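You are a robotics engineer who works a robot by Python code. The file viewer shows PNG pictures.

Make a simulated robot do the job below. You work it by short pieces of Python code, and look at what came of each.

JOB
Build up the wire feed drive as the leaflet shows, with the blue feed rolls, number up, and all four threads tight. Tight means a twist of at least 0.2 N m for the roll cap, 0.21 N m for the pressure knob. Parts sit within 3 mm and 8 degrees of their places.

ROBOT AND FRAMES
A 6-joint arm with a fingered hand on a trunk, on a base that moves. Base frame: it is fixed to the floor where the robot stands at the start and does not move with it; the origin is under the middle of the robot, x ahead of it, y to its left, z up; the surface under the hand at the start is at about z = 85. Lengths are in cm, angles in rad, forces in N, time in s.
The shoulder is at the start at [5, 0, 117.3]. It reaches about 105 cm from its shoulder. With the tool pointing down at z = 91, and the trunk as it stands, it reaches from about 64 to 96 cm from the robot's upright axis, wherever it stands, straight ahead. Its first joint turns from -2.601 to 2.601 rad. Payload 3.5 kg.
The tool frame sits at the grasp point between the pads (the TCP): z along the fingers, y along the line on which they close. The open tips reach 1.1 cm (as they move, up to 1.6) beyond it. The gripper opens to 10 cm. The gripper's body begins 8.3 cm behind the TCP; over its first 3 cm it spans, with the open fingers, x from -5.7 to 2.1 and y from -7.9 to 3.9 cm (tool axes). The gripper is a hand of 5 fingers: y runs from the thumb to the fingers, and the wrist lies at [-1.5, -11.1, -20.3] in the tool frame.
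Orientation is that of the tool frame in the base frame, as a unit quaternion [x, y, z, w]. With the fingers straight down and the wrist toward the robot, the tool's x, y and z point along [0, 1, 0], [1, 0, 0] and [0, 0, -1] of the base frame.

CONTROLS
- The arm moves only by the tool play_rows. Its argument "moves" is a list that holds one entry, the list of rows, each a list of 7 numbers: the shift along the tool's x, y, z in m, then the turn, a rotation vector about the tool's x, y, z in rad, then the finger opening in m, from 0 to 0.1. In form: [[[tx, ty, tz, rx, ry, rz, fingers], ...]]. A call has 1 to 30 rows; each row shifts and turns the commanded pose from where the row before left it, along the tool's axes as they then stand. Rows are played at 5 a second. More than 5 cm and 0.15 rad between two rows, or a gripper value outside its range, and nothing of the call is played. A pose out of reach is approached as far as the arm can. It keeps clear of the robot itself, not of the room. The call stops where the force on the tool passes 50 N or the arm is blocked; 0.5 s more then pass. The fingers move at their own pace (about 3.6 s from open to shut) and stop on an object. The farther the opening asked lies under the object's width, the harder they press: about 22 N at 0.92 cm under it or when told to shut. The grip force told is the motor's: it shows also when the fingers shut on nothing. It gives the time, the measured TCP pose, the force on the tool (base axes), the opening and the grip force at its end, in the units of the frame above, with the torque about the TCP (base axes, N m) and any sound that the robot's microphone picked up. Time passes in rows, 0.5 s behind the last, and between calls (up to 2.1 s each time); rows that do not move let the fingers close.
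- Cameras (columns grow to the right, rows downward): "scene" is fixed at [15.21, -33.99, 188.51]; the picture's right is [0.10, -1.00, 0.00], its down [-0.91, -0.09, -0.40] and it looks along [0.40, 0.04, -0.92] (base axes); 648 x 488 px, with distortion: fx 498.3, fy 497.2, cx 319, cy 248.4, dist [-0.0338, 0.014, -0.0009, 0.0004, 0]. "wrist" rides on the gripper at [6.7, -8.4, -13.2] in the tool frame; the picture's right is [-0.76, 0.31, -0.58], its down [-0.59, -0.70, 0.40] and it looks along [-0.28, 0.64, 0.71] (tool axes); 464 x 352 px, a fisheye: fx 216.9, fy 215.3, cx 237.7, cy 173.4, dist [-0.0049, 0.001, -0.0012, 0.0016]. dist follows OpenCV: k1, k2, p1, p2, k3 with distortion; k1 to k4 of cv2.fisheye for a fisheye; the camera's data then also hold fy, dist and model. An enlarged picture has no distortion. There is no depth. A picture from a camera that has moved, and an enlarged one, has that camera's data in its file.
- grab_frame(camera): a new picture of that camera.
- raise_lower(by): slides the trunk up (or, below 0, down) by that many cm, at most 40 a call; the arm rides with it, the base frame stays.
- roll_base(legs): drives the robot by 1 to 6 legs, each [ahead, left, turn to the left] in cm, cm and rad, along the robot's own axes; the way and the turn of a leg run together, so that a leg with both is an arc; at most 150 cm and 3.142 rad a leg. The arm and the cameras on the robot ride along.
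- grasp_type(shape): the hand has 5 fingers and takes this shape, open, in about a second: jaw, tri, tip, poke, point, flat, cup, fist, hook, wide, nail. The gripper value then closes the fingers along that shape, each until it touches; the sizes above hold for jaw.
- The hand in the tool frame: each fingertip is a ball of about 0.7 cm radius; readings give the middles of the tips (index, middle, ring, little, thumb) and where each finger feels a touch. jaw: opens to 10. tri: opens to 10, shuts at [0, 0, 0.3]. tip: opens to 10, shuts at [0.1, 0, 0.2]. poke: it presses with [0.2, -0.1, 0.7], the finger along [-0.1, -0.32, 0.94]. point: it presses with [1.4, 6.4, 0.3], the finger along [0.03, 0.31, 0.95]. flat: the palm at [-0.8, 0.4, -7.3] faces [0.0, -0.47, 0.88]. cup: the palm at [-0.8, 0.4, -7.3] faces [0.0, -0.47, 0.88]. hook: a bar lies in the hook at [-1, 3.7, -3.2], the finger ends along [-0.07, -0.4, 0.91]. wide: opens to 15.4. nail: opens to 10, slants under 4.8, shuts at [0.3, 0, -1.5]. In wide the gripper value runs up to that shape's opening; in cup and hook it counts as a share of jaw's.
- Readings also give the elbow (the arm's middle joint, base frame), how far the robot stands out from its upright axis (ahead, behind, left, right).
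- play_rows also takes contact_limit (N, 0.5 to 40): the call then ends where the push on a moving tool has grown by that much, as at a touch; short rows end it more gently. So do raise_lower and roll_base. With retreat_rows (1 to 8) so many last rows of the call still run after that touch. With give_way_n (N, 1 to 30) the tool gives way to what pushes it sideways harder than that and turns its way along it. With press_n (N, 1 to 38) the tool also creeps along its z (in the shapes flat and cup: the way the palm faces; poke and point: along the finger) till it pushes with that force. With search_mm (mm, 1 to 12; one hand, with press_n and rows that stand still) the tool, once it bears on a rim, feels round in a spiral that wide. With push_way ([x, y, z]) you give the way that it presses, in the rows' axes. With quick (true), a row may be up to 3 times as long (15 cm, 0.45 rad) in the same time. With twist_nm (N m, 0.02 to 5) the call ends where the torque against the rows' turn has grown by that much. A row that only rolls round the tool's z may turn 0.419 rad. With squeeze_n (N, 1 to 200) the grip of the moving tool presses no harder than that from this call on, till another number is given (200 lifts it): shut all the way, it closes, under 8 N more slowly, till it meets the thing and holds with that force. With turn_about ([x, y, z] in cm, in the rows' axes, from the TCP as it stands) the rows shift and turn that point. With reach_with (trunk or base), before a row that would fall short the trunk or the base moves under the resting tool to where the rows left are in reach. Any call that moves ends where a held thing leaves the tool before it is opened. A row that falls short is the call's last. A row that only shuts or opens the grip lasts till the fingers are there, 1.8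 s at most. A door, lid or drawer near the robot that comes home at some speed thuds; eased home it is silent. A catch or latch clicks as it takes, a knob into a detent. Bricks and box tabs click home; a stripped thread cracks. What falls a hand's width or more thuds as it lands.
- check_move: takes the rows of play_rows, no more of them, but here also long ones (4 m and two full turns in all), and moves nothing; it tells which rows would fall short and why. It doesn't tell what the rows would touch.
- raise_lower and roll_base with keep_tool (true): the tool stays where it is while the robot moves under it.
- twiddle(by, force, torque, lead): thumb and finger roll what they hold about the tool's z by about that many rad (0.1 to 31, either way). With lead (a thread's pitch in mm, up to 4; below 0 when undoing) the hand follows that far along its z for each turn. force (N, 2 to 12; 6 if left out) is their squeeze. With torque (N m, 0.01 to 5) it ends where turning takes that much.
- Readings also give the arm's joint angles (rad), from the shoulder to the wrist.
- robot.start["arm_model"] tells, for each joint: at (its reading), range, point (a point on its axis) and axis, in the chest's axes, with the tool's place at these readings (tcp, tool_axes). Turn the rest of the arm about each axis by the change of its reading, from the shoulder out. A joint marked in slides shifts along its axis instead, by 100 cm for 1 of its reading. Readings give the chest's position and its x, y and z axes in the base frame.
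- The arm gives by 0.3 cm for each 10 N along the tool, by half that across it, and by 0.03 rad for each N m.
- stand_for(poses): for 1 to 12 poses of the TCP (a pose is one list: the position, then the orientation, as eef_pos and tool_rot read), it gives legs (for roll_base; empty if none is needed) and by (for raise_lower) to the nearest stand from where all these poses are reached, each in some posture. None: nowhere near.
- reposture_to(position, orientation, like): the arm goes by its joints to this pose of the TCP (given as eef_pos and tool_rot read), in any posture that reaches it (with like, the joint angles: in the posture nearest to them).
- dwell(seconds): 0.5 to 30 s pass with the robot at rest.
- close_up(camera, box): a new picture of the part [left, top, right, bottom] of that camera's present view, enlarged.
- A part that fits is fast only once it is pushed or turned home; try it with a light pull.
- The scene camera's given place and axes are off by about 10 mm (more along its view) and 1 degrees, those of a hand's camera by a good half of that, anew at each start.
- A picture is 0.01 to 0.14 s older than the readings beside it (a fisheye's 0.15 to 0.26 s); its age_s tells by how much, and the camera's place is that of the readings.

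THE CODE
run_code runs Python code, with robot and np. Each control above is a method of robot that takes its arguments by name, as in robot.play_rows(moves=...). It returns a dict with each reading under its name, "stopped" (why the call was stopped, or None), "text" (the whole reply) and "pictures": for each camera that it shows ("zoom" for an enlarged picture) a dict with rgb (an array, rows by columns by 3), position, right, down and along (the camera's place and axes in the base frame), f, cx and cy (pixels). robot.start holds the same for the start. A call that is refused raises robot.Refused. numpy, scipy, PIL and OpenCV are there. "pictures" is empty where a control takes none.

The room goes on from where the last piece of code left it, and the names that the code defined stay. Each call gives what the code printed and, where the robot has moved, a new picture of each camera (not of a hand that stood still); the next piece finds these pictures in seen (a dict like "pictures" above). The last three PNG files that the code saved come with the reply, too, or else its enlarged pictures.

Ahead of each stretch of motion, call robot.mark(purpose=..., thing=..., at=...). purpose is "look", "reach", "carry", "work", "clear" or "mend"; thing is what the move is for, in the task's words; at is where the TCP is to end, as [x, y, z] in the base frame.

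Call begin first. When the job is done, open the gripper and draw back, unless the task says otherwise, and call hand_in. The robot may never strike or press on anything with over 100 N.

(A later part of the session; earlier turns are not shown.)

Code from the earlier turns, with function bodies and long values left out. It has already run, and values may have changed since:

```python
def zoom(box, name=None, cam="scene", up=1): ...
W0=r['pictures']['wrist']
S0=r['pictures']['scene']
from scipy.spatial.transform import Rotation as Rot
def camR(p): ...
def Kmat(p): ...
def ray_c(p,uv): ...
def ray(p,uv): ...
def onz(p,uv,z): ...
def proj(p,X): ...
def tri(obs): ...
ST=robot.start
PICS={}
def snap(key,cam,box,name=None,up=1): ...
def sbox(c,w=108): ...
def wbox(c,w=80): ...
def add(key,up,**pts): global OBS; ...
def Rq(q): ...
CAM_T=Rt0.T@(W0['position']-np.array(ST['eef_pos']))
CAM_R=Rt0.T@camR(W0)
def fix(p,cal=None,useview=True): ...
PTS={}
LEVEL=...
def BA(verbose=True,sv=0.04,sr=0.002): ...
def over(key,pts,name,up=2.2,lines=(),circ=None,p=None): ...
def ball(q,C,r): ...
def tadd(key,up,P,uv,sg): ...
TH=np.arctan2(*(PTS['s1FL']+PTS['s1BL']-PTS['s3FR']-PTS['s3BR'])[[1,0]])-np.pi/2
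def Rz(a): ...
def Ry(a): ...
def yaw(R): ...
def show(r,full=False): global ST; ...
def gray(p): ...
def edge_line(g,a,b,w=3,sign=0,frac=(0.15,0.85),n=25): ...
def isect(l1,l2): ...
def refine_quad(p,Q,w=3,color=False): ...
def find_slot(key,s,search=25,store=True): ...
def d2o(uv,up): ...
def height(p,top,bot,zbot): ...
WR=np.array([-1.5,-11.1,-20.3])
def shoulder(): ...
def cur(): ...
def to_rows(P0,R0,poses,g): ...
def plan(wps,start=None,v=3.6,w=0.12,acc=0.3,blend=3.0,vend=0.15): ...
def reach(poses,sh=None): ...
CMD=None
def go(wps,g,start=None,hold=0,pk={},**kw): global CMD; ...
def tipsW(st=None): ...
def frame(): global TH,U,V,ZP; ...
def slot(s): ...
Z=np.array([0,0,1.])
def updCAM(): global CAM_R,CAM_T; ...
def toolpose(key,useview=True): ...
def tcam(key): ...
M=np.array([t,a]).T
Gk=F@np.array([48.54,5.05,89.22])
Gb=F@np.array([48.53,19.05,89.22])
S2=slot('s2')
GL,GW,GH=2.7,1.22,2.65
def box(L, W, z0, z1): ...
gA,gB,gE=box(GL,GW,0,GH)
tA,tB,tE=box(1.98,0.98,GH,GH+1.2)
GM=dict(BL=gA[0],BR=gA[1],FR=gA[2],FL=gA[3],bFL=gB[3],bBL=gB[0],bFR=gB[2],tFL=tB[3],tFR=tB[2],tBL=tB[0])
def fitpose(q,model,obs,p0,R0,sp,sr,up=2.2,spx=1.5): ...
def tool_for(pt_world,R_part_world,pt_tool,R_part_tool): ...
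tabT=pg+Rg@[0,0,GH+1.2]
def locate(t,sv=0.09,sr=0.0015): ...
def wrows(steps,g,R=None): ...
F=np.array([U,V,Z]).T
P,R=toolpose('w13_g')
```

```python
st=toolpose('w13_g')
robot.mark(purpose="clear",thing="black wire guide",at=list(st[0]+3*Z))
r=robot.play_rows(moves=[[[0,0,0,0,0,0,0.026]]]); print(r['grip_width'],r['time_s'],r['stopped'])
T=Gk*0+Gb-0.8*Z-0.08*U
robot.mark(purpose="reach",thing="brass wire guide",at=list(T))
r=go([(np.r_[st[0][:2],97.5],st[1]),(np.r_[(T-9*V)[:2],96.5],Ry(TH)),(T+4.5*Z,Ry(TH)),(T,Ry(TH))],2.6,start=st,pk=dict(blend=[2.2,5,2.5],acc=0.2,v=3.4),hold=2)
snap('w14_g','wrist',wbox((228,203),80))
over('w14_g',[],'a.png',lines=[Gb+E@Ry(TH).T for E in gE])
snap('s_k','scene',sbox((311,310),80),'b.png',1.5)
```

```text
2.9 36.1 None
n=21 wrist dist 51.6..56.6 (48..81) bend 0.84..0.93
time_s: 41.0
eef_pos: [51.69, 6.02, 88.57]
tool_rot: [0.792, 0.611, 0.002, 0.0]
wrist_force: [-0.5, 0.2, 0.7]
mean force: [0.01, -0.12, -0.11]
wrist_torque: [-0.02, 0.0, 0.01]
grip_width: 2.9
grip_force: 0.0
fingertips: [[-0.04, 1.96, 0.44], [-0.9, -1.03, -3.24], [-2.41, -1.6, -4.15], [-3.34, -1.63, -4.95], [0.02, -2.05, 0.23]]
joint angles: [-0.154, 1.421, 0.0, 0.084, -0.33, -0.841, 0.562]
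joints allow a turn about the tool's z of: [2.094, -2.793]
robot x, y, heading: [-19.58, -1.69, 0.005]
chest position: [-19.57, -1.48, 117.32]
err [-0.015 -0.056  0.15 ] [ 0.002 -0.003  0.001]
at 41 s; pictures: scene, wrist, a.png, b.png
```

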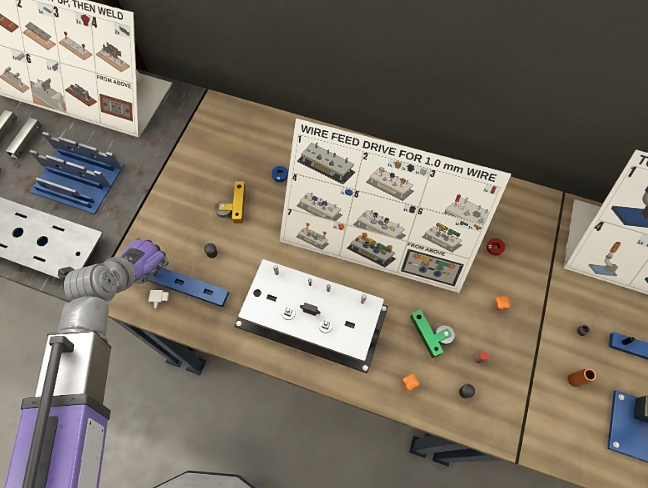

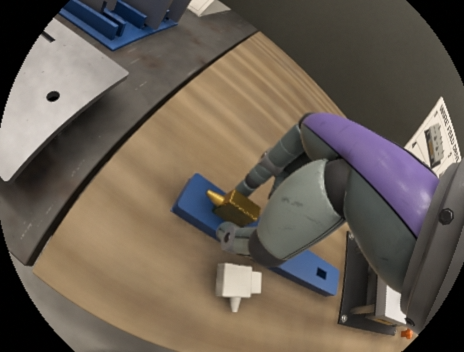

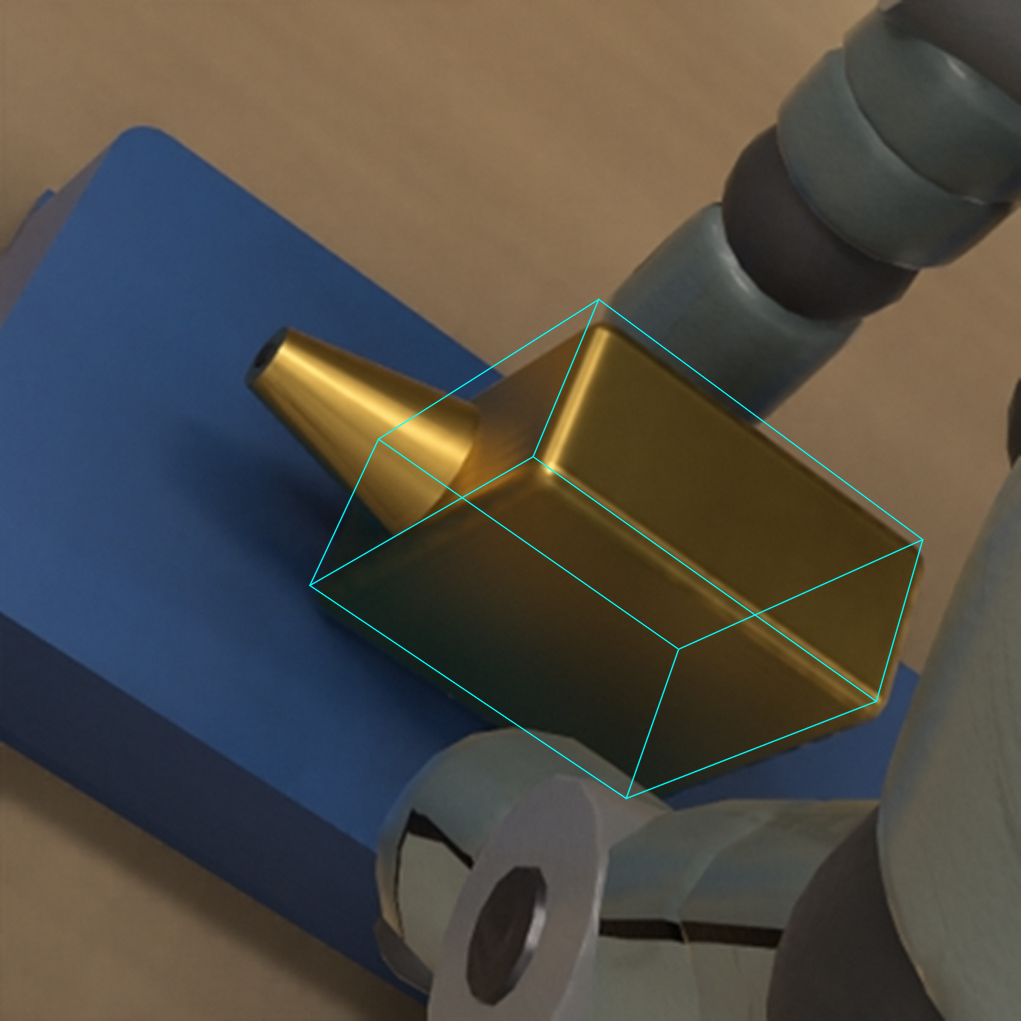

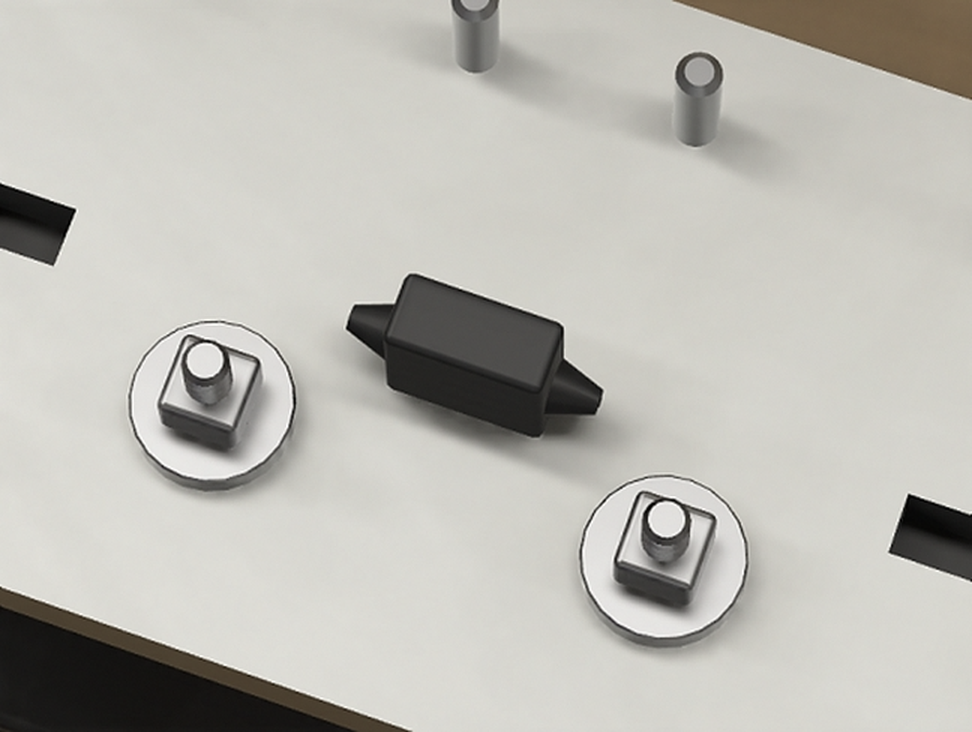

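```python
snap('w14_white','wrist',wbox((238,280),80),'c.png',2.2)
def grip(sq,n=3):
    r=robot.play_rows(moves=[[[0,0,0,0,0,0,0.0]]*n],squeeze_n=sq); show(r); return r
r=grip(7.5)
if r.get('touch') and r['grip_width']>0.6:
    S3=slot('s3'); P,R=CMD
    robot.mark(purpose="carry",thing="brass wire guide",at=[S3[0],S3[1],93.2])
    r=go([(np.r_[P[:2],98.6],R),(np.r_[S3[:2]+1.0*V[:2],98.6],Ry(TH)),(np.r_[S3[:2]-0.1*U[:2],95.0],Ry(TH))],0.0,start=CMD,pk=dict(blend=[7,2.5],acc=0.07,v=3.2,vend=0.08),hold=2)
    snap('w15_g','wrist',wbox((228,203),80),'a.png',2.2)
    snap('w15_w','wrist',wbox((130,170),150),'b.png',2.2)
```

```text
time_s: 43.6
eef_pos: [51.71, 6.0, 88.56]
tool_rot: [0.792, 0.611, 0.001, 0.001]
wrist_force: [0.7, -0.7, -0.5]
mean force: [0.03, -0.16, 0.13]
wrist_torque: [0.01, -0.03, 0.01]
grip_width: 0.85
grip_force: 8.0
fingertips: [[0.19, 1.15, 0.23], [-0.84, -1.63, -4.38], [-2.33, -1.91, -4.96], [-3.1, -1.81, -6.05], [0.03, -1.15, 0.19]]
touch: [[0.12, 0.74, 0.34], -, -, -, [-0.06, -0.63, 0.18]]
joint angles: [-0.154, 1.421, 0.0, 0.084, -0.33, -0.841, 0.564]
joints allow a turn about the tool's z of: [2.094, -2.793]
robot x, y, heading: [-19.58, -1.69, 0.005]
chest position: [-19.56, -1.48, 117.32]
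n=35 wrist dist 52.0..57.7 (48..81) bend 0.85..1.00
time_s: 51.9
eef_pos: [41.81, -38.39, 95.19]
tool_rot: [0.792, 0.611, 0.002, 0.0]
wrist_force: [1.2, 0.4, -0.9]
mean force: [-0.54, -0.25, -1.46]
wrist_torque: [0.0, -0.03, -0.04]
grip_width: 0.77
grip_force: 7.5
fingertips: [[0.05, 1.07, 0.28], [-0.73, -1.5, -4.84], [-2.22, -1.93, -5.42], [-3.13, -1.73, -6.34], [0.13, -1.25, 0.23]]
touch: [[0.2, 0.65, 0.27], -, -, -, [0.02, -0.61, 0.31]]
joint angles: [0.67, 1.539, 0.0, 0.096, 0.302, -0.953, -0.511]
joints allow a turn about the tool's z of: [2.618, -1.92]
robot x, y, heading: [-19.58, -1.69, 0.005]
chest position: [-19.65, -1.37, 117.2]
err [-0.229 -0.025  0.19 ] [ 0.002 -0.003  0.001]
at 52 s; pictures: scene, wrist, c.png, a.png, b.png
```

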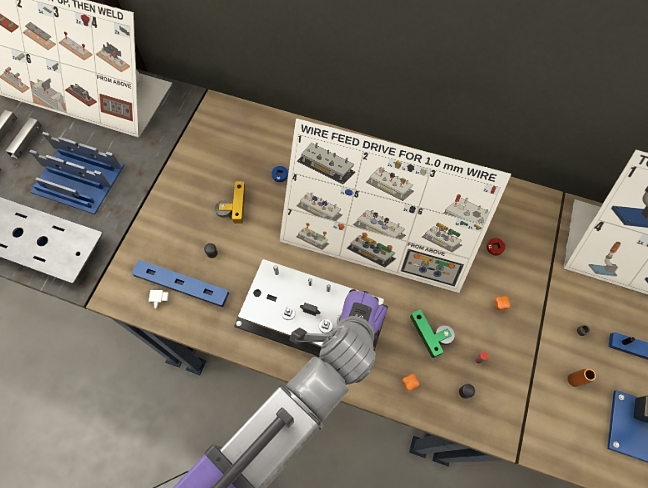

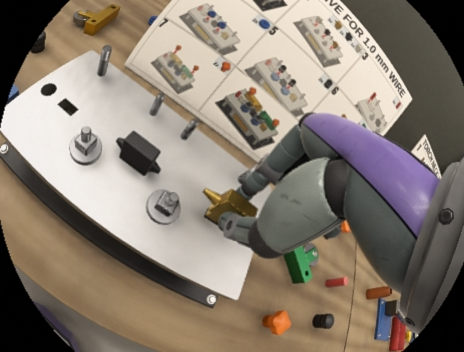

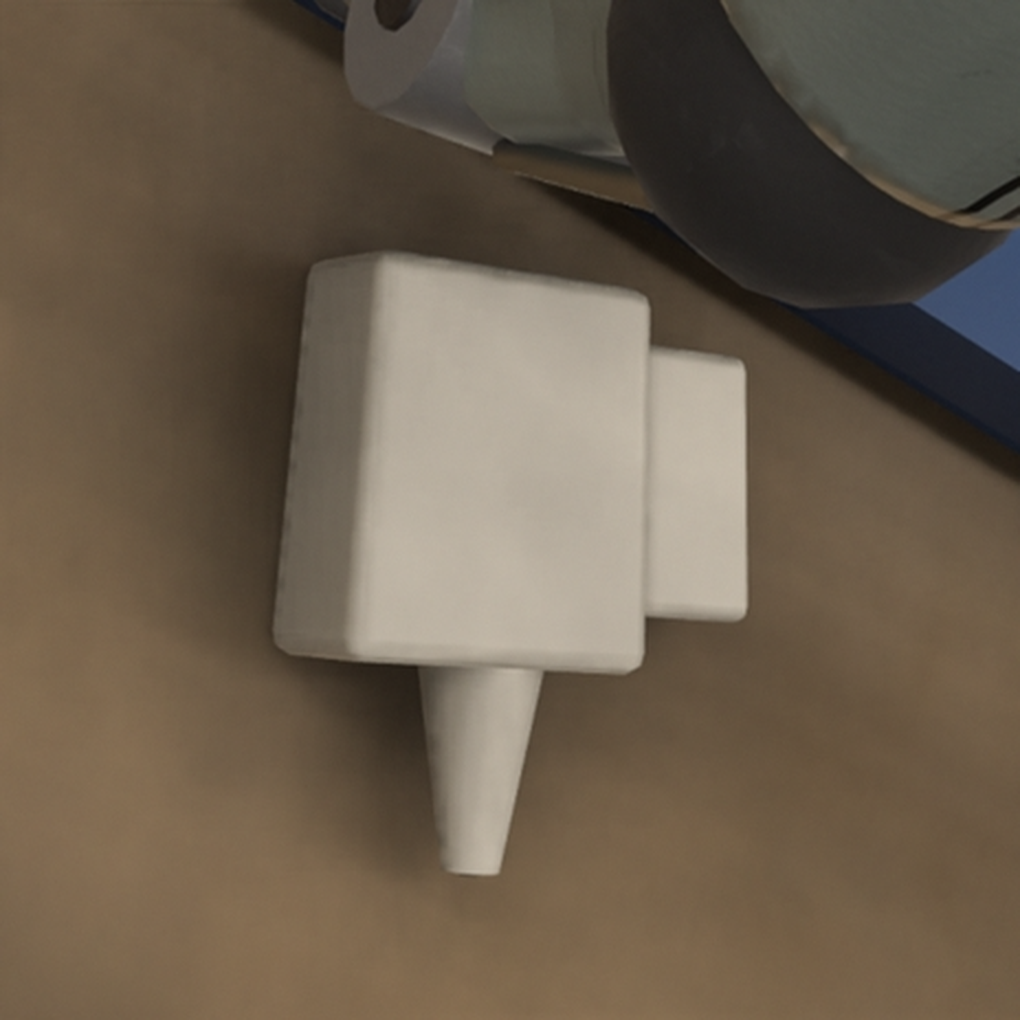

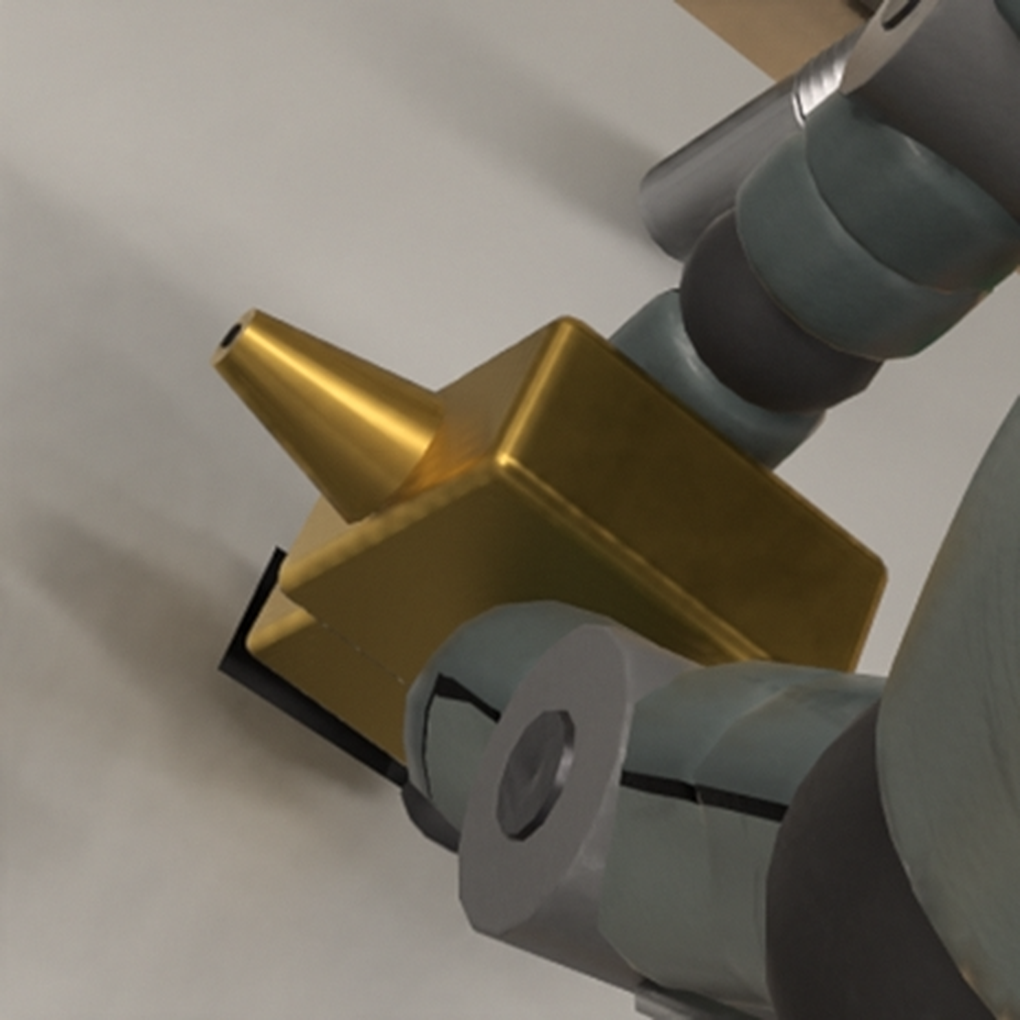

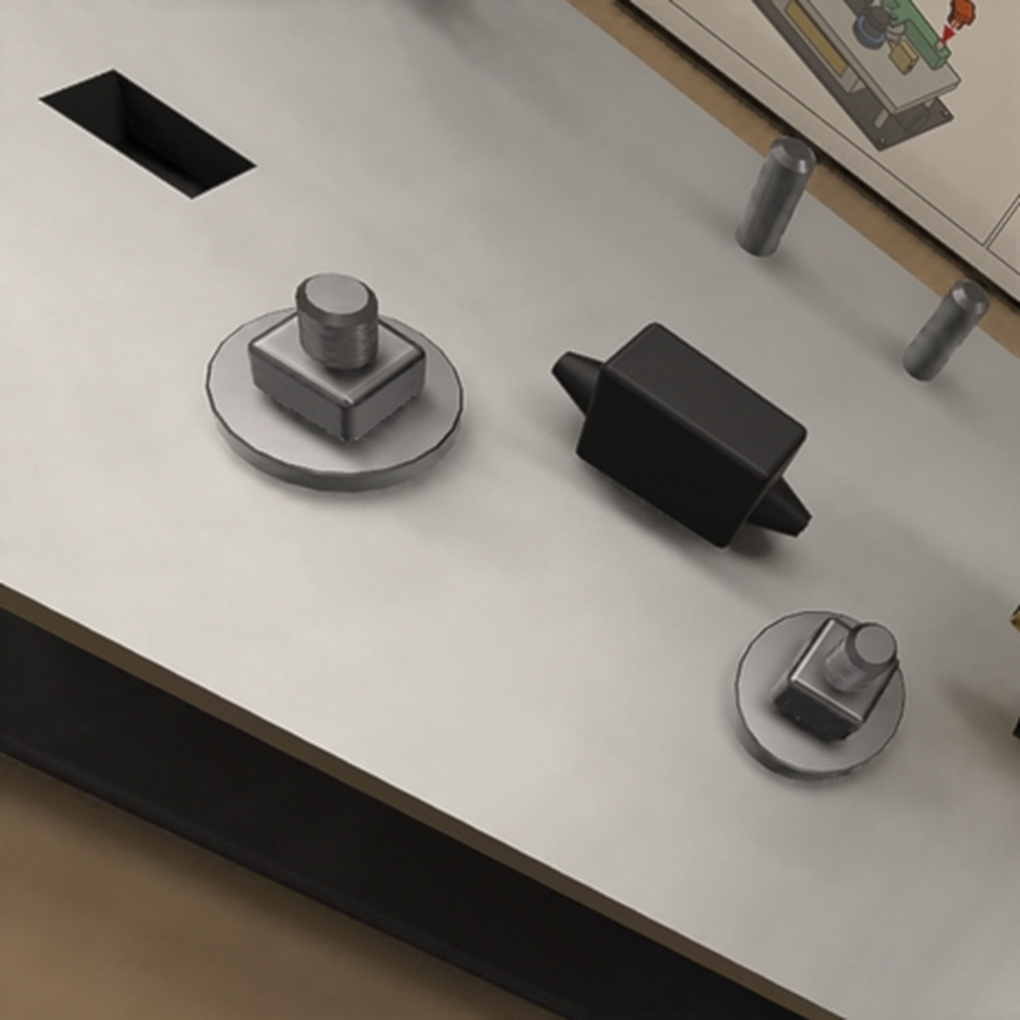

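```python
add('w15_g',2.2,s3BL=(277,546),s3FL=(218,668)); find_slot('w15_w','s1')
add('w15_w',2.2,shL=(336,295),shR=(873,644),pinL=(794,152),pinR=(972,292))
snap('w15_r','wrist',wbox((310,295),100),'b.png',2.2)
locate(ST['time_s'])
pg,Rg=fitpose(tcam('w15_g'),GM,dict(BL=(567,311),BR=(892,571),FL=(497,461),bFL=(274,586),tFL=(241,648)),np.array([0,0.05,-0.72]),np.eye(3),[.3,.3,.03],0.05)
tabT=pg+Rg@[0,0,GH+1.2]; print('pinch point',pg+Rg@[0,0,1.0])
P,R=toolpose('w15_g'); print('tool',P,'tab-slot (u,v,z)',(P+R@tabT-slot('s3'))@F)
over('w15_g',[],'a.png',lines=[P+(pg+E@Rg.T)@R.T for E in gE+tE])
```

```text
w15_w s1 [148.  -1.   1.] [[-0.9, 1.3], [-0.9, 1.4], [-0.9, 1.3], [-1.1, 1.4]]
view 51.9 [ 0.033 -0.018  0.063  0.    -0.     0.   ] cost 4.4 10
fit px [ 2.1 -0.6 -0.4 -0.8 -1.4  0.9  0.3 -0.  -0.5  0.5] d [ 0.204 -0.089  0.003 -0.01   0.001  0.055]
pinch point [ 0.205 -0.029  0.283]
tool [ 41.926 -38.459  95.063] tab-slot (u,v,z) [-0.174  0.1    0.568]
at 52 s; pictures: b.png, a.png
```

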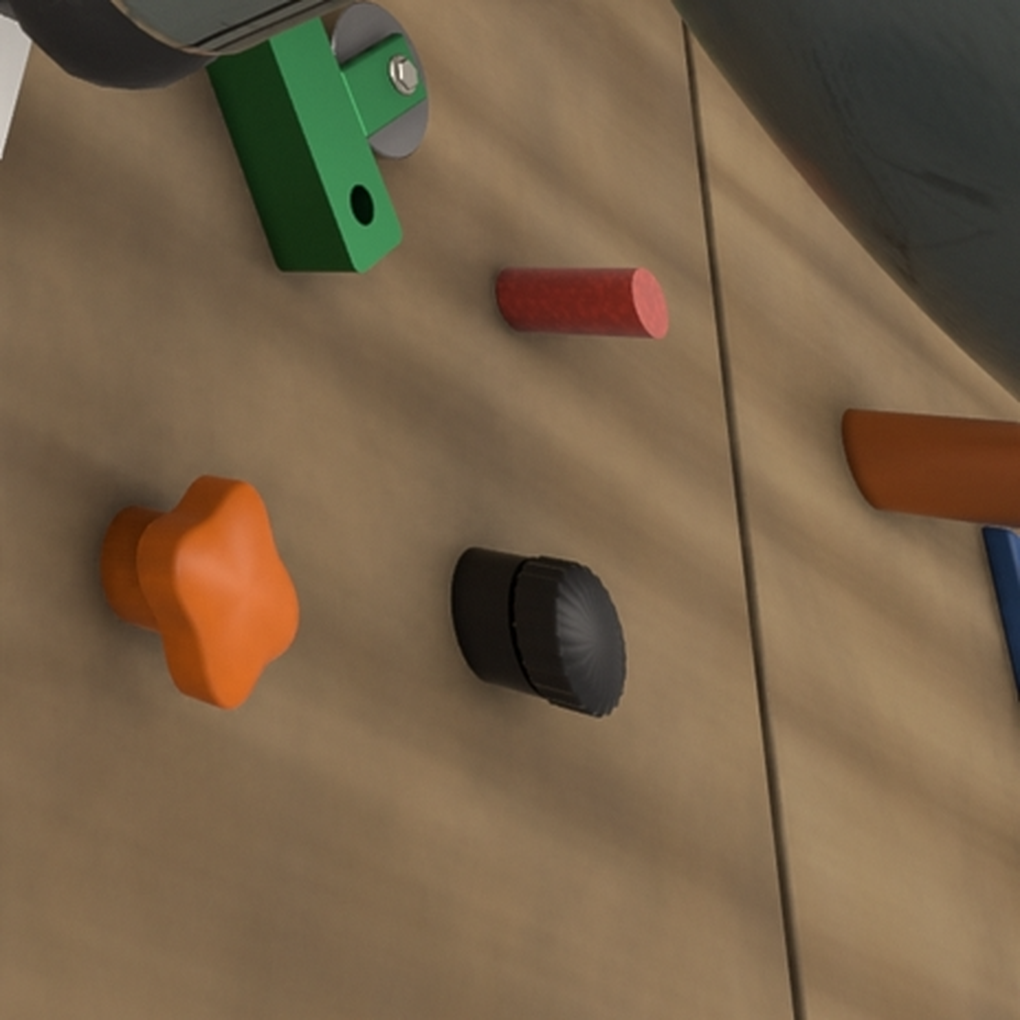

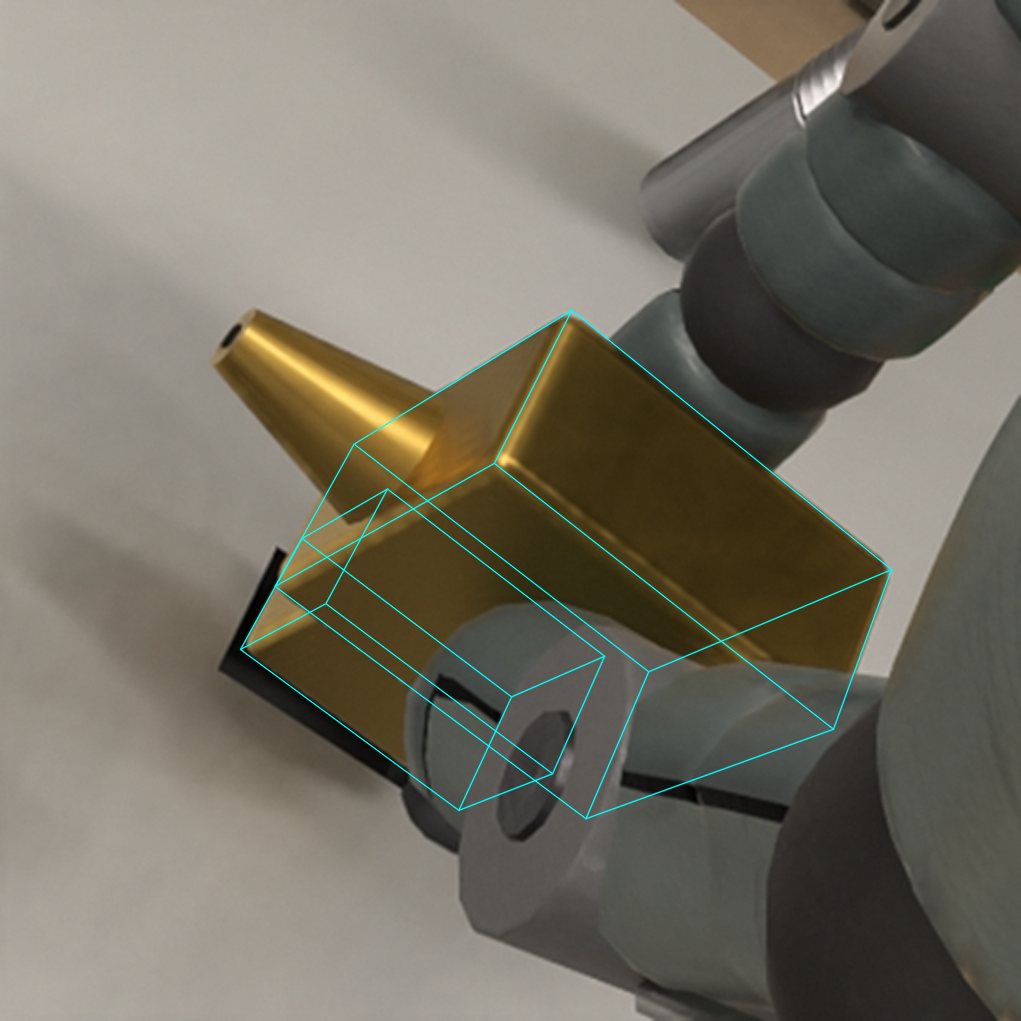

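```python
def look_at(key,X,w=80,name=None,up=2.2):
    p=dict(W0); R=Rq(ST['tool_rot']); p['position']=np.array(ST['eef_pos'])+R@CAM_T; p['right'],p['down'],p['along']=(R@CAM_R).T
    p['cam']='wrist'; p['t']=-1; c=proj(fix(p),X)
    c=np.clip(c,[w/2,w/2],[464-w/2,352-w/2])
    return snap(key,'wrist',wbox([float(c[0]),float(c[1])],w),name,up)
tgt=tool_for(slot('s3')+0.15*Z,Ry(TH),tabT,Rg)
r=go([tgt],0.0,start=toolpose('w15_g'),pk=dict(v=0.5,w=0.04),hold=2)
snap('w16_g','wrist',wbox((228,203),80),'a.png',2.2)
look_at('w16_w',slot('s1'),60); find_slot('w16_w','s1'); locate(ST['time_s'])
P,R=toolpose('w16_g'); print('tool',P,'tab-slot (u,v,z)',(P+R@tabT-slot('s3'))@F)
over('w16_g',[PTS['s3'+c] for c in ('BL','FL','FR')],'a.png',lines=[P+(pg+E@Rg.T)@R.T for E in gE[:1]+tE[1:2]])
```

```text
n=6 wrist dist 58.0..58.6 (48..81) bend 0.96..0.98
time_s: 53.2
eef_pos: [42.31, -38.69, 94.68]
tool_rot: [0.776, 0.63, -0.007, -0.005]
wrist_force: [-0.2, -0.1, -1.3]
mean force: [-0.27, -0.08, -1.15]
wrist_torque: [0.0, 0.01, -0.01]
grip_width: 0.77
grip_force: 7.6
fingertips: [[0.05, 1.07, 0.28], [-0.73, -1.5, -4.84], [-2.22, -1.93, -5.42], [-3.13, -1.73, -6.34], [0.13, -1.25, 0.23]]
touch: [[0.05, 0.6, 0.34], -, -, -, [0.19, -0.64, 0.33]]
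joint angles: [0.672, 1.536, 0.0, 0.106, 0.318, -0.981, -0.565]
joints allow a turn about the tool's z of: [2.618, -1.92]
robot x, y, heading: [-19.58, -1.69, 0.005]
chest position: [-19.65, -1.37, 117.2]
err [ 0.185 -0.092  0.034] [-0.002  0.007 -0.004]
w16_w s1 [158.7  -6.    0. ] [[-6.1, -0.4], [-4.9, 0.3], [-5.5, 0.6], [-7.2, -0.1]]
view 53.2 [ 0.078 -0.053 -0.012 -0.    -0.    -0.   ] cost 0.8 4
tool [ 42.231 -38.622  94.658] tab-slot (u,v,z) [ 0.09  -0.004  0.162]
at 53 s; pictures: scene, wrist, a.png
```

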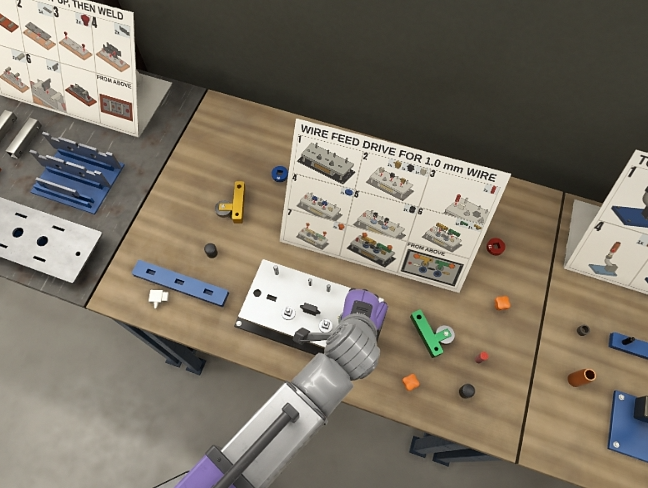

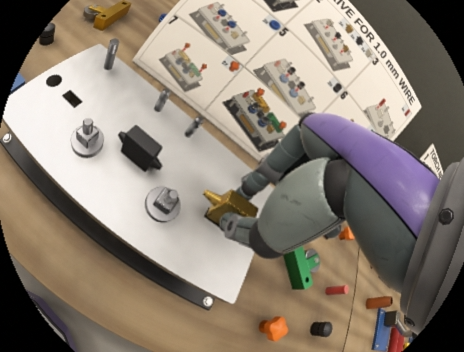

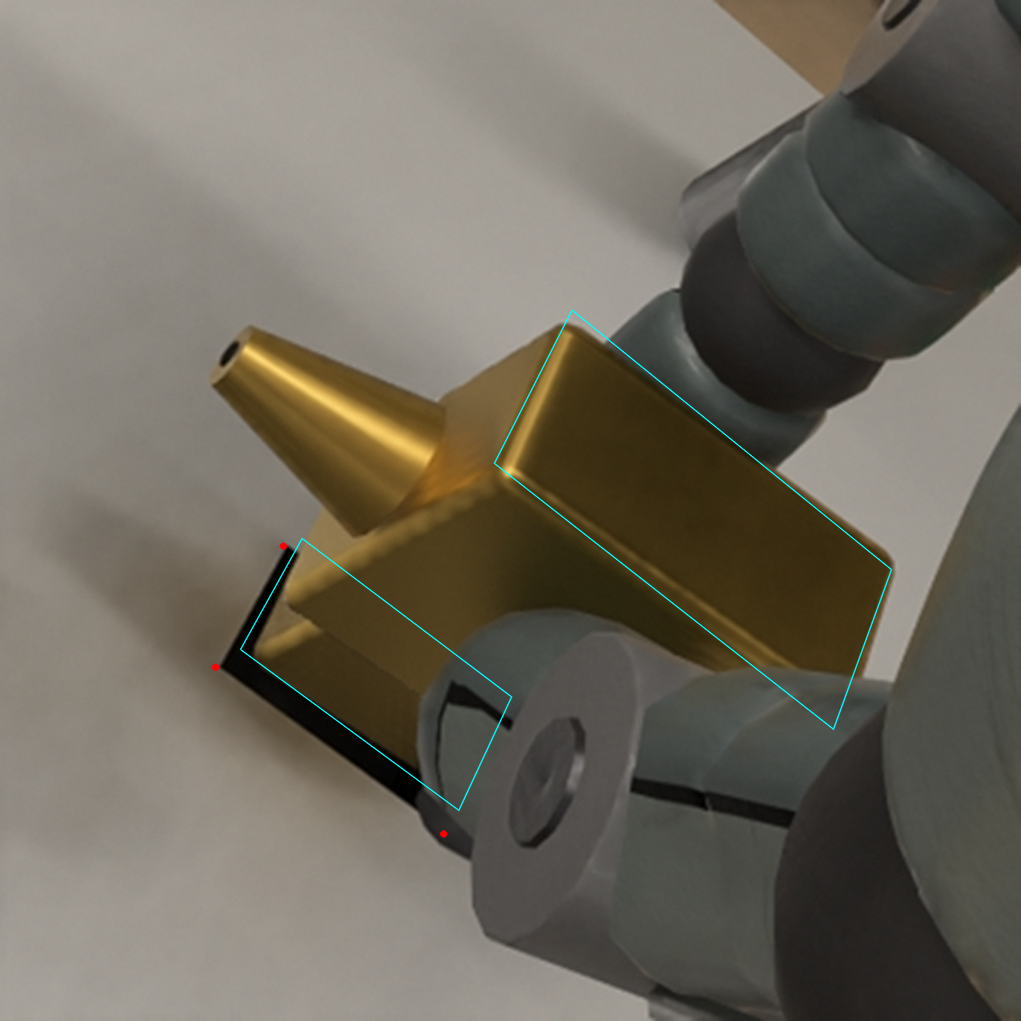

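```python
add('w16_g',2.2,s3BL=(288,546),s3FL=(220,667)); locate(ST['time_s'])
pg,Rg=fitpose(tcam('w16_g'),GM,dict(BL=(563,319),BR=(898,559),FL=(506,474),bFL=(284,601),tFL=(253,657)),np.array([0,0.05,-0.72]),np.eye(3),[.3,.3,.03],0.05)
tabT=pg+Rg@[0,0,GH+1.2]; print('pinch point',pg+Rg@[0,0,1.0])
P,R=toolpose('w16_g'); print('tool',P,'tab-slot (u,v,z)',(P+R@tabT-slot('s3'))@F, Rot.from_matrix(R@Rg@Ry(TH).T).as_rotvec()@F)
```

```text
view 53.2 [ 0.083 -0.034 -0.047  0.    -0.    -0.001] cost 1.2 6
fit px [ 3.2 -1.   0.2 -1.  -2.5  1.3  0.2 -0.6 -0.7  1.2] d [ 0.154 -0.054  0.01  -0.013 -0.009  0.003]
pinch point [0.145 0.008 0.29 ]
tool [ 42.236 -38.604  94.623] tab-slot (u,v,z) [ 0.138 -0.07   0.12 ] [-0.012  0.004  0.05 ]
at 53 s; pictures: none, as the robot has not moved
```

```python
rows=wrows([(-0.11,0.06,0),(0,0,0),(0,0,-0.1),(0,0,-0.15),(0,0,-0.15),(0,0,-0.15),(0,0,0),(0,0,0)],0)
rows[0][5]=0.03
r=show(robot.play_rows(moves=[rows],contact_limit=2.5))
snap('w17_g','wrist',wbox((228,203),80),'a.png',2.2)
look_at('w17_w',slot('s1'),60); find_slot('w17_w','s1'); locate(ST['time_s'])
P,R=toolpose('w17_g'); print('tool',P,'tab-slot (u,v,z)',(P+R@tabT-slot('s3'))@F)
over('w17_g',[PTS['s3'+c] for c in ('BL','FL','FR')],'a.png',lines=[P+(pg+E@Rg.T)@R.T for E in gE[:1]+tE[1:2]])
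```

```text
time_s: 55.0
eef_pos: [42.13, -38.41, 94.14]
tool_rot: [0.785, 0.62, -0.008, -0.005]
wrist_force: [0.5, -0.6, -1.0]
mean force: [-0.49, -0.26, -1.48]
wrist_torque: [0.04, 0.03, -0.02]
grip_width: 0.77
grip_force: 7.3
fingertips: [[0.05, 1.07, 0.28], [-0.73, -1.5, -4.84], [-2.22, -1.93, -5.42], [-3.13, -1.73, -6.34], [0.13, -1.25, 0.23]]
touch: [[0.08, 0.55, 0.29], -, -, -, [0.0, -0.73, 0.31]]
joint angles: [0.667, 1.525, 0.0, 0.103, 0.3, -0.962, -0.532]
joints allow a turn about the tool's z of: [2.618, -1.92]
robot x, y, heading: [-19.58, -1.69, 0.005]
chest position: [-19.65, -1.37, 117.2]
w17_w s1 [144.1 -10.    0. ] [[-10.5, -1.0], [-8.8, 0.1], [-9.9, 0.3], [-12.2, -0.9]]
view 55.0 [ 0.118 -0.103 -0.017 -0.    -0.    -0.001] cost 1.8 4
tool [ 42.102 -38.446  94.079] tab-slot (u,v,z) [-0.032  0.05  -0.423]
at 55 s; pictures: scene, wrist, a.png
```

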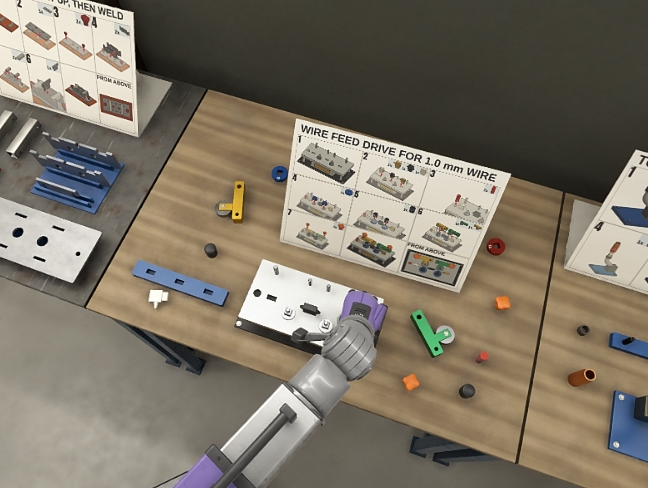

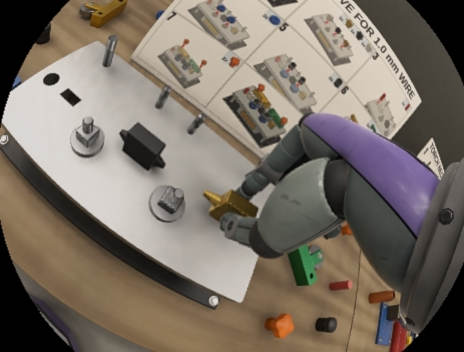

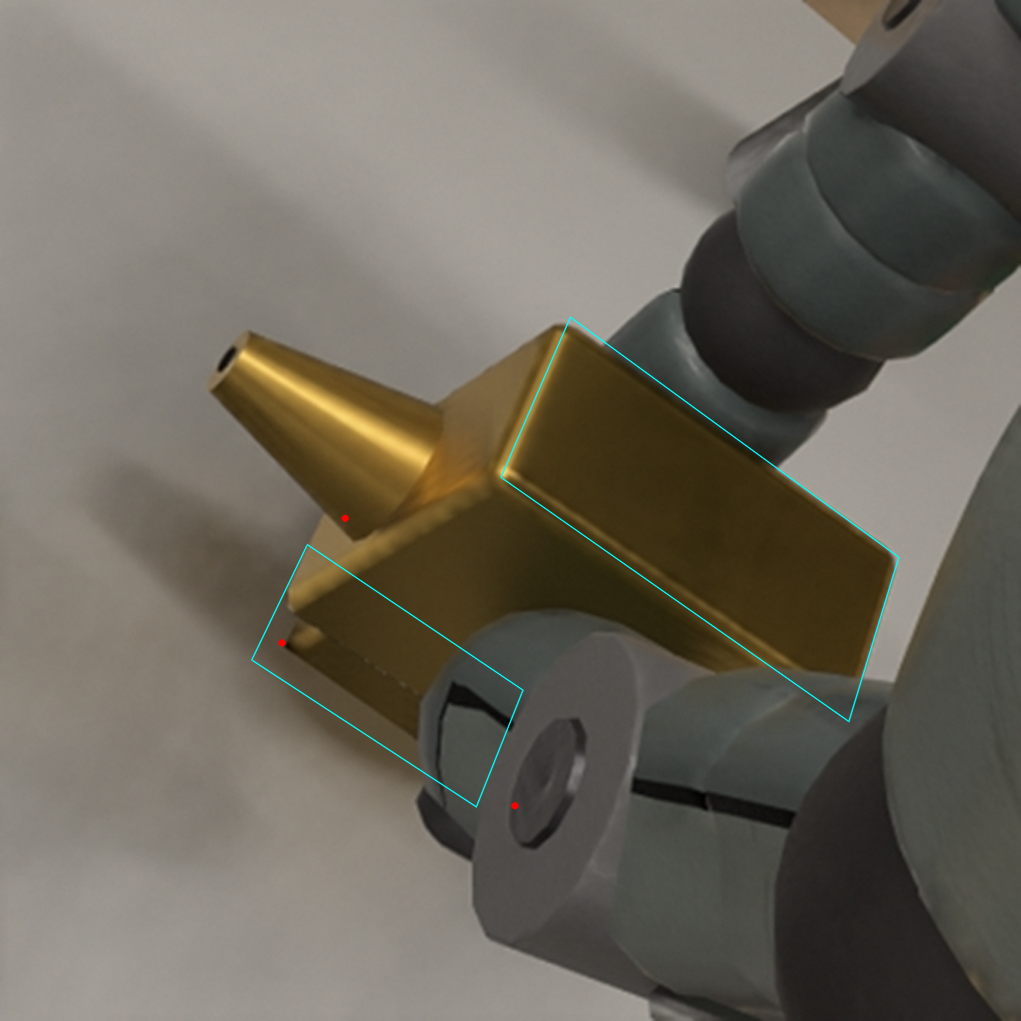

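```python
robot.mark(purpose="work",thing="brass wire guide",at=[S3[0],S3[1],93.2])
r=show(robot.play_rows(moves=[wrows([(0.02,-0.02,-0.25),(0,0,-0.25),(0,0,-0.2),(0,0,-0.15),(0,0,-0.1),(0,0,-0.1),(0,0,0),(0,0,0)],0)],contact_limit=4))
snap('w18_g','wrist',wbox((228,203),80),'a.png',2.2)
look_at('w18_w',slot('s1'),60); find_slot('w18_w','s1'); locate(ST['time_s'])
P,R=toolpose('w18_g'); print('tool',P,'tab-slot (u,v,z)',(P+R@tabT-slot('s3'))@F)
# the lying white guide: corners of its upper face, from three views
add('w5_white',2.2,l0=(437,276),l1=(727,342),l2=(607,574),l3=(282,520))
add('s_rack2',1.7,l0=(249,410),l1=(379,413),l2=(361,540),l3=(229,535))
add('w14_white',2.2,l0=(380,249),l1=(651,289),l2=(646,670),l3=(352,656))
LEVEL.append(['l0','l1','l2','l3'])
add('w15_r',2.2,gSm=(362,205),pinTop=(650,302.5)); add('w9_r',2.2,gSm=(510,401),gBig=(418,175),pinTop=(704,461),shR=(136,196))
BA(sv=0.09); frame(); updCAM(); F=np.array([U,V,Z]).T
for n in ['l0','l1','l2','l3','pinTop']: print(n,PTS[n],PTS[n]@F)
print('rack front', onz(fix(PICS['s_rack2']),d2o([(70,251),(960,560),(150,109),(1030,411)],1.7),86.55)@F)
print('l3 bottom',height(fix(PICS['w14_white']),d2o((271,649),2.2),d2o((352,656),2.2),PTS['l3'][2]))
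print('nose',(onz(fix(PICS['w14_white']),d2o([(418,668),(543,672),(445,874),(500,875)],2.2),PTS['l3'][2]-0.6)-PTS['l3'])@M)
```

```text
time_s: 56.7
eef_pos: [42.09, -38.6, 93.37]
tool_rot: [0.785, 0.62, -0.008, -0.005]
wrist_force: [-0.3, -0.1, 0.9]
wrist_torque: [0.0, -0.04, 0.03]
grip_width: 0.78
grip_force: 7.4
fingertips: [[0.05, 1.07, 0.28], [-0.73, -1.5, -4.84], [-2.22, -1.93, -5.42], [-3.13, -1.73, -6.34], [0.13, -1.25, 0.23]]
touch: [[0.1, 0.63, 0.3], -, -, -, [0.1, -0.57, 0.3]]
joint angles: [0.668, 1.513, 0.0, 0.103, 0.304, -0.951, -0.539]
joints allow a turn about the tool's z of: [2.618, -1.92]
robot x, y, heading: [-19.58, -1.69, 0.005]
chest position: [-19.67, -1.36, 117.2]
stopped in row 6: the force on the tool changed by as much as was asked; the commanded pose now lies on the row's line, as far along as the tool got
w18_w s1 [155.7   2.   -2. ] [[2.6, -2.0], [2.6, -1.6], [2.6, -1.6], [2.1, -2.1]]
view 56.7 [-0.036  0.028 -0.043 -0.     0.     0.   ] cost 0.4 4
tool [ 42.096 -38.534  93.369] tab-slot (u,v,z) [-0.01  -0.038 -1.133]
w0_plR rms 0.026 [('pinR', np.float64(0.066))]
w0_plate rms 0.042 [('studL', np.float64(0.071))]
tool w0_green [0.63 5.46 0.05] [-0.064  0.059  0.008]
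tool w0_cap [-1.06  5.73  0.47] [-0.092  0.002  0.01 ]
tool w0_cap [-2.76  5.73  0.03] [-0.018  0.076  0.002]
tool w0_thumb [ 0.   -5.83  0.26] [ 0.04   0.115 -0.056]
tool w2_g [0.85 2.72 0.4 ] [ 0.024 -0.113  0.003]
tool w2_g [-0.89  2.75  0.41] [ 0.029 -0.038  0.001]
tool w2_g [ 0.   -2.86  0.3 ] [ 0.049  0.036 -0.009]
cost 57.70561168346141
scene [-0.584 -0.171 -0.868  0.003  0.015  0.012] [0.287 0.27  0.263 0.003 0.002 0.002]
wrist [-0.143  0.532  0.514 -0.001  0.003  0.005] [0.055 0.063 0.213 0.002 0.002 0.001]
view 51.9 [-0.021 -0.024  0.079 -0.    -0.     0.001]
view 53.2 [ 0.023 -0.041 -0.022  0.    -0.    -0.001]
view 55.0 [ 0.068 -0.096 -0.011 -0.    -0.    -0.001]
view 56.7 [-0.075  0.032 -0.036 -0.     0.     0.001]
TH -14.796136367580251 ZP 91.37831955744947
CAM_T [  6.729  -8.504 -13.227] [0.076 0.084 0.107] 19
l0 [47.863  5.428 85.768] [44.889 17.472 85.768]
l1 [48.012  2.618 85.768] [45.752 14.792 85.768]
l2 [45.202  2.472 85.768] [43.071 13.933 85.768]
l3 [45.074  5.271 85.769] [42.233 16.607 85.769]
pinTop [ 38.484 -66.181  88.792] [ 54.109 -54.158  88.792]
rack front [[46.712 22.492 86.55 ]
 [46.741  1.392 86.55 ]
 [50.291 22.423 86.55 ]
 [50.307  1.333 86.55 ]]
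l3 bottom [45.062  5.251 84.554]
nose [[1.003 0.066]
 [2.214 0.04 ]
 [1.386 1.36 ]
 [1.897 1.364]]
at 57 s; pictures: scene, wrist, a.png
```

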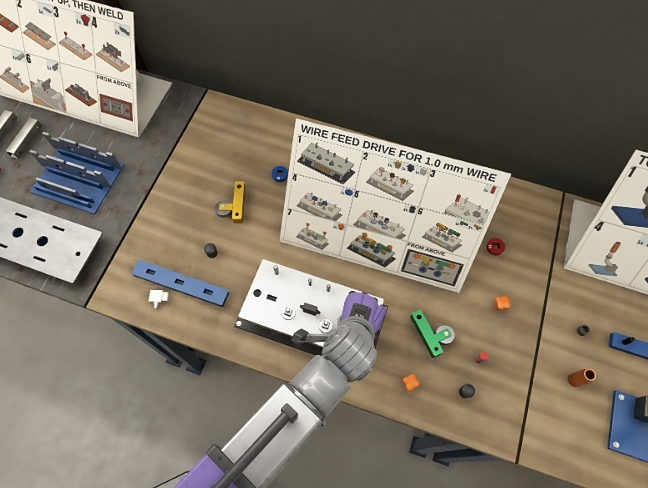

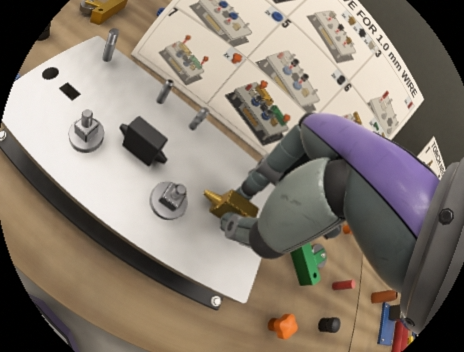

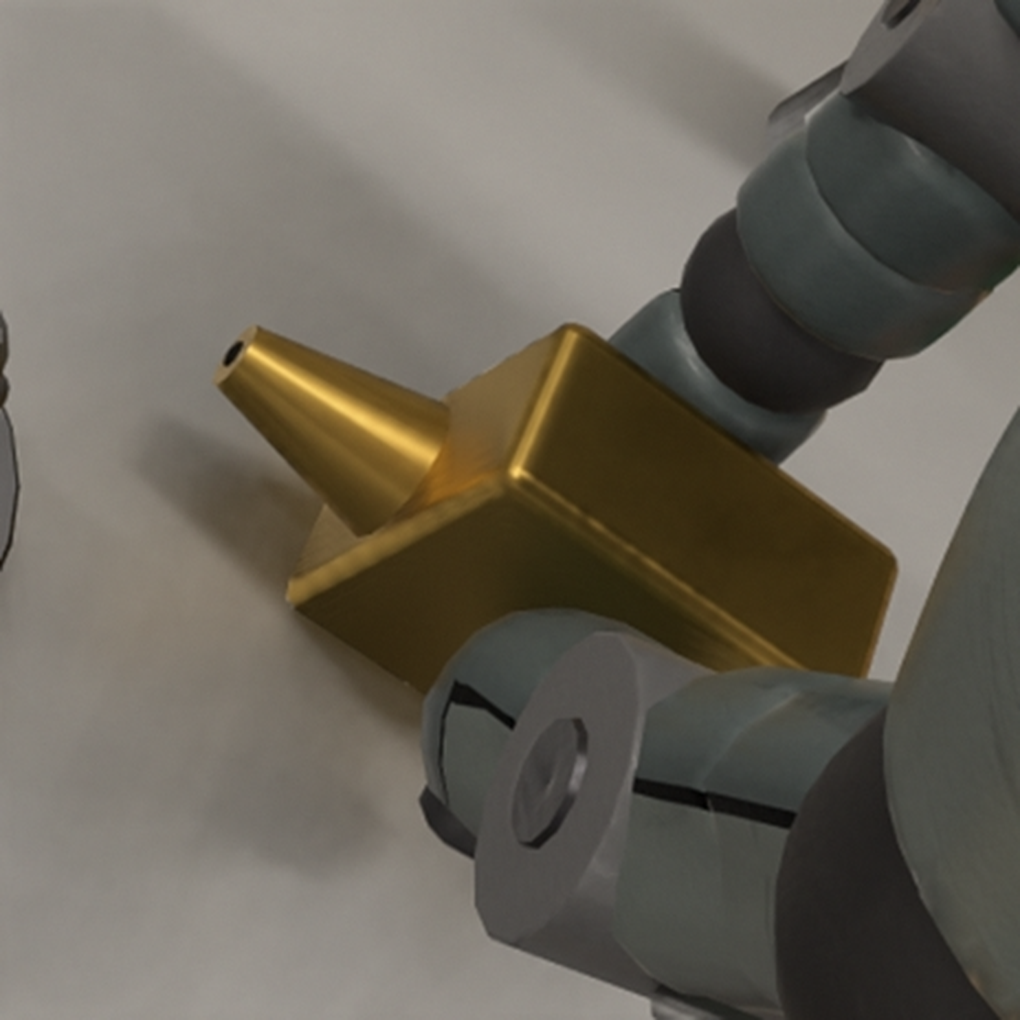

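```python
ZT=84.8
Lc=(onz(fix(PICS['w5_white']),d2o([(437,276),(727,342),(607,574),(282,520)],2.2),86.0)+onz(fix(PICS['s_rack2']),d2o([(249,410),(379,413),(361,540),(229,535)],1.7),86.0))/2
tv=(Lc[1]+Lc[2]-Lc[0]-Lc[3]); tv/=np.linalg.norm(tv); yv=np.cross(Z,tv); yw=np.arctan2(yv[1],yv[0]); print(Lc.mean(0),np.degrees(yw))
def Rtilt(yw,al): return Ry(yw)@Rot.from_rotvec([0,-al,0]).as_matrix()
AL=np.radians(48); R1=Rtilt(yw,AL); print('z',R1[:,2],'t',tv)
q=tcam('w14_g'); d=ray(q,d2o((830,205),2.2))[0]; print('DIP',q['position']+d*(0.15-q['position'][0])/d[0])
IDX=np.array([0,2.55,0.43])
C=Lc.mean(0)+0.05*tv
T=C+(0.72+0.9)*Z-R1@IDX
print('T',T,'cam',T+R1@CAM_T,'wrist',T+R1@WR)
print('neighbour plate',onz(fix(dict(S0,cam='scene')),[(102,232),(74,283)],85.5))
st=toolpose('w18_g')
wps=[(np.r_[st[0][:2],98.0],st[1]),(np.array([44,-12,97.5]),Rtilt(yw*0.7+TH*0.3,AL*0.6)),(T+4*Z,R1),(T,R1)]
ps=plan(wps,st,blend=[2.5,8,3],acc=0.2,v=3.6); print(reach(ps))
print(robot.check_move(moves=[to_rows(*st,ps,3.8)])['text'])
```

```text
[46.48   3.886 86.   ] 2.4814043577070484
z [ 0.032 -0.742 -0.669] t [ 0.043 -0.999  0.   ]
DIP [ 0.15  2.53 -0.8 ]
T [43.921  4.045 87.908] cam [34.805 17.996 91.758] wrist [ 32.221  17.633 102.606]
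neighbour plate [[60.93  19.774 85.5  ]
 [48.04  22.813 85.5  ]]
n=19 wrist dist 47.8..58.4 (48..81) bend 0.88..1.06
would fall short: row 10, 11 (row 10: joint 3 at its end (1 is at the shoulder); short by 3.7 cm and 0.07 rad; another posture of the arm reaches the last pose; with reach_with the robot looks for a place from which the rows are in reach)
fingertips at the last pose, as now bent (base frame): [[45.0, 3.9, 87.5], [42.1, 7.0, 91.6], [41.8, 6.4, 93.1], [42.1, 6.5, 94.3], [42.7, 3.8, 87.5]]
at 57 s; pictures: scene, wrist
```

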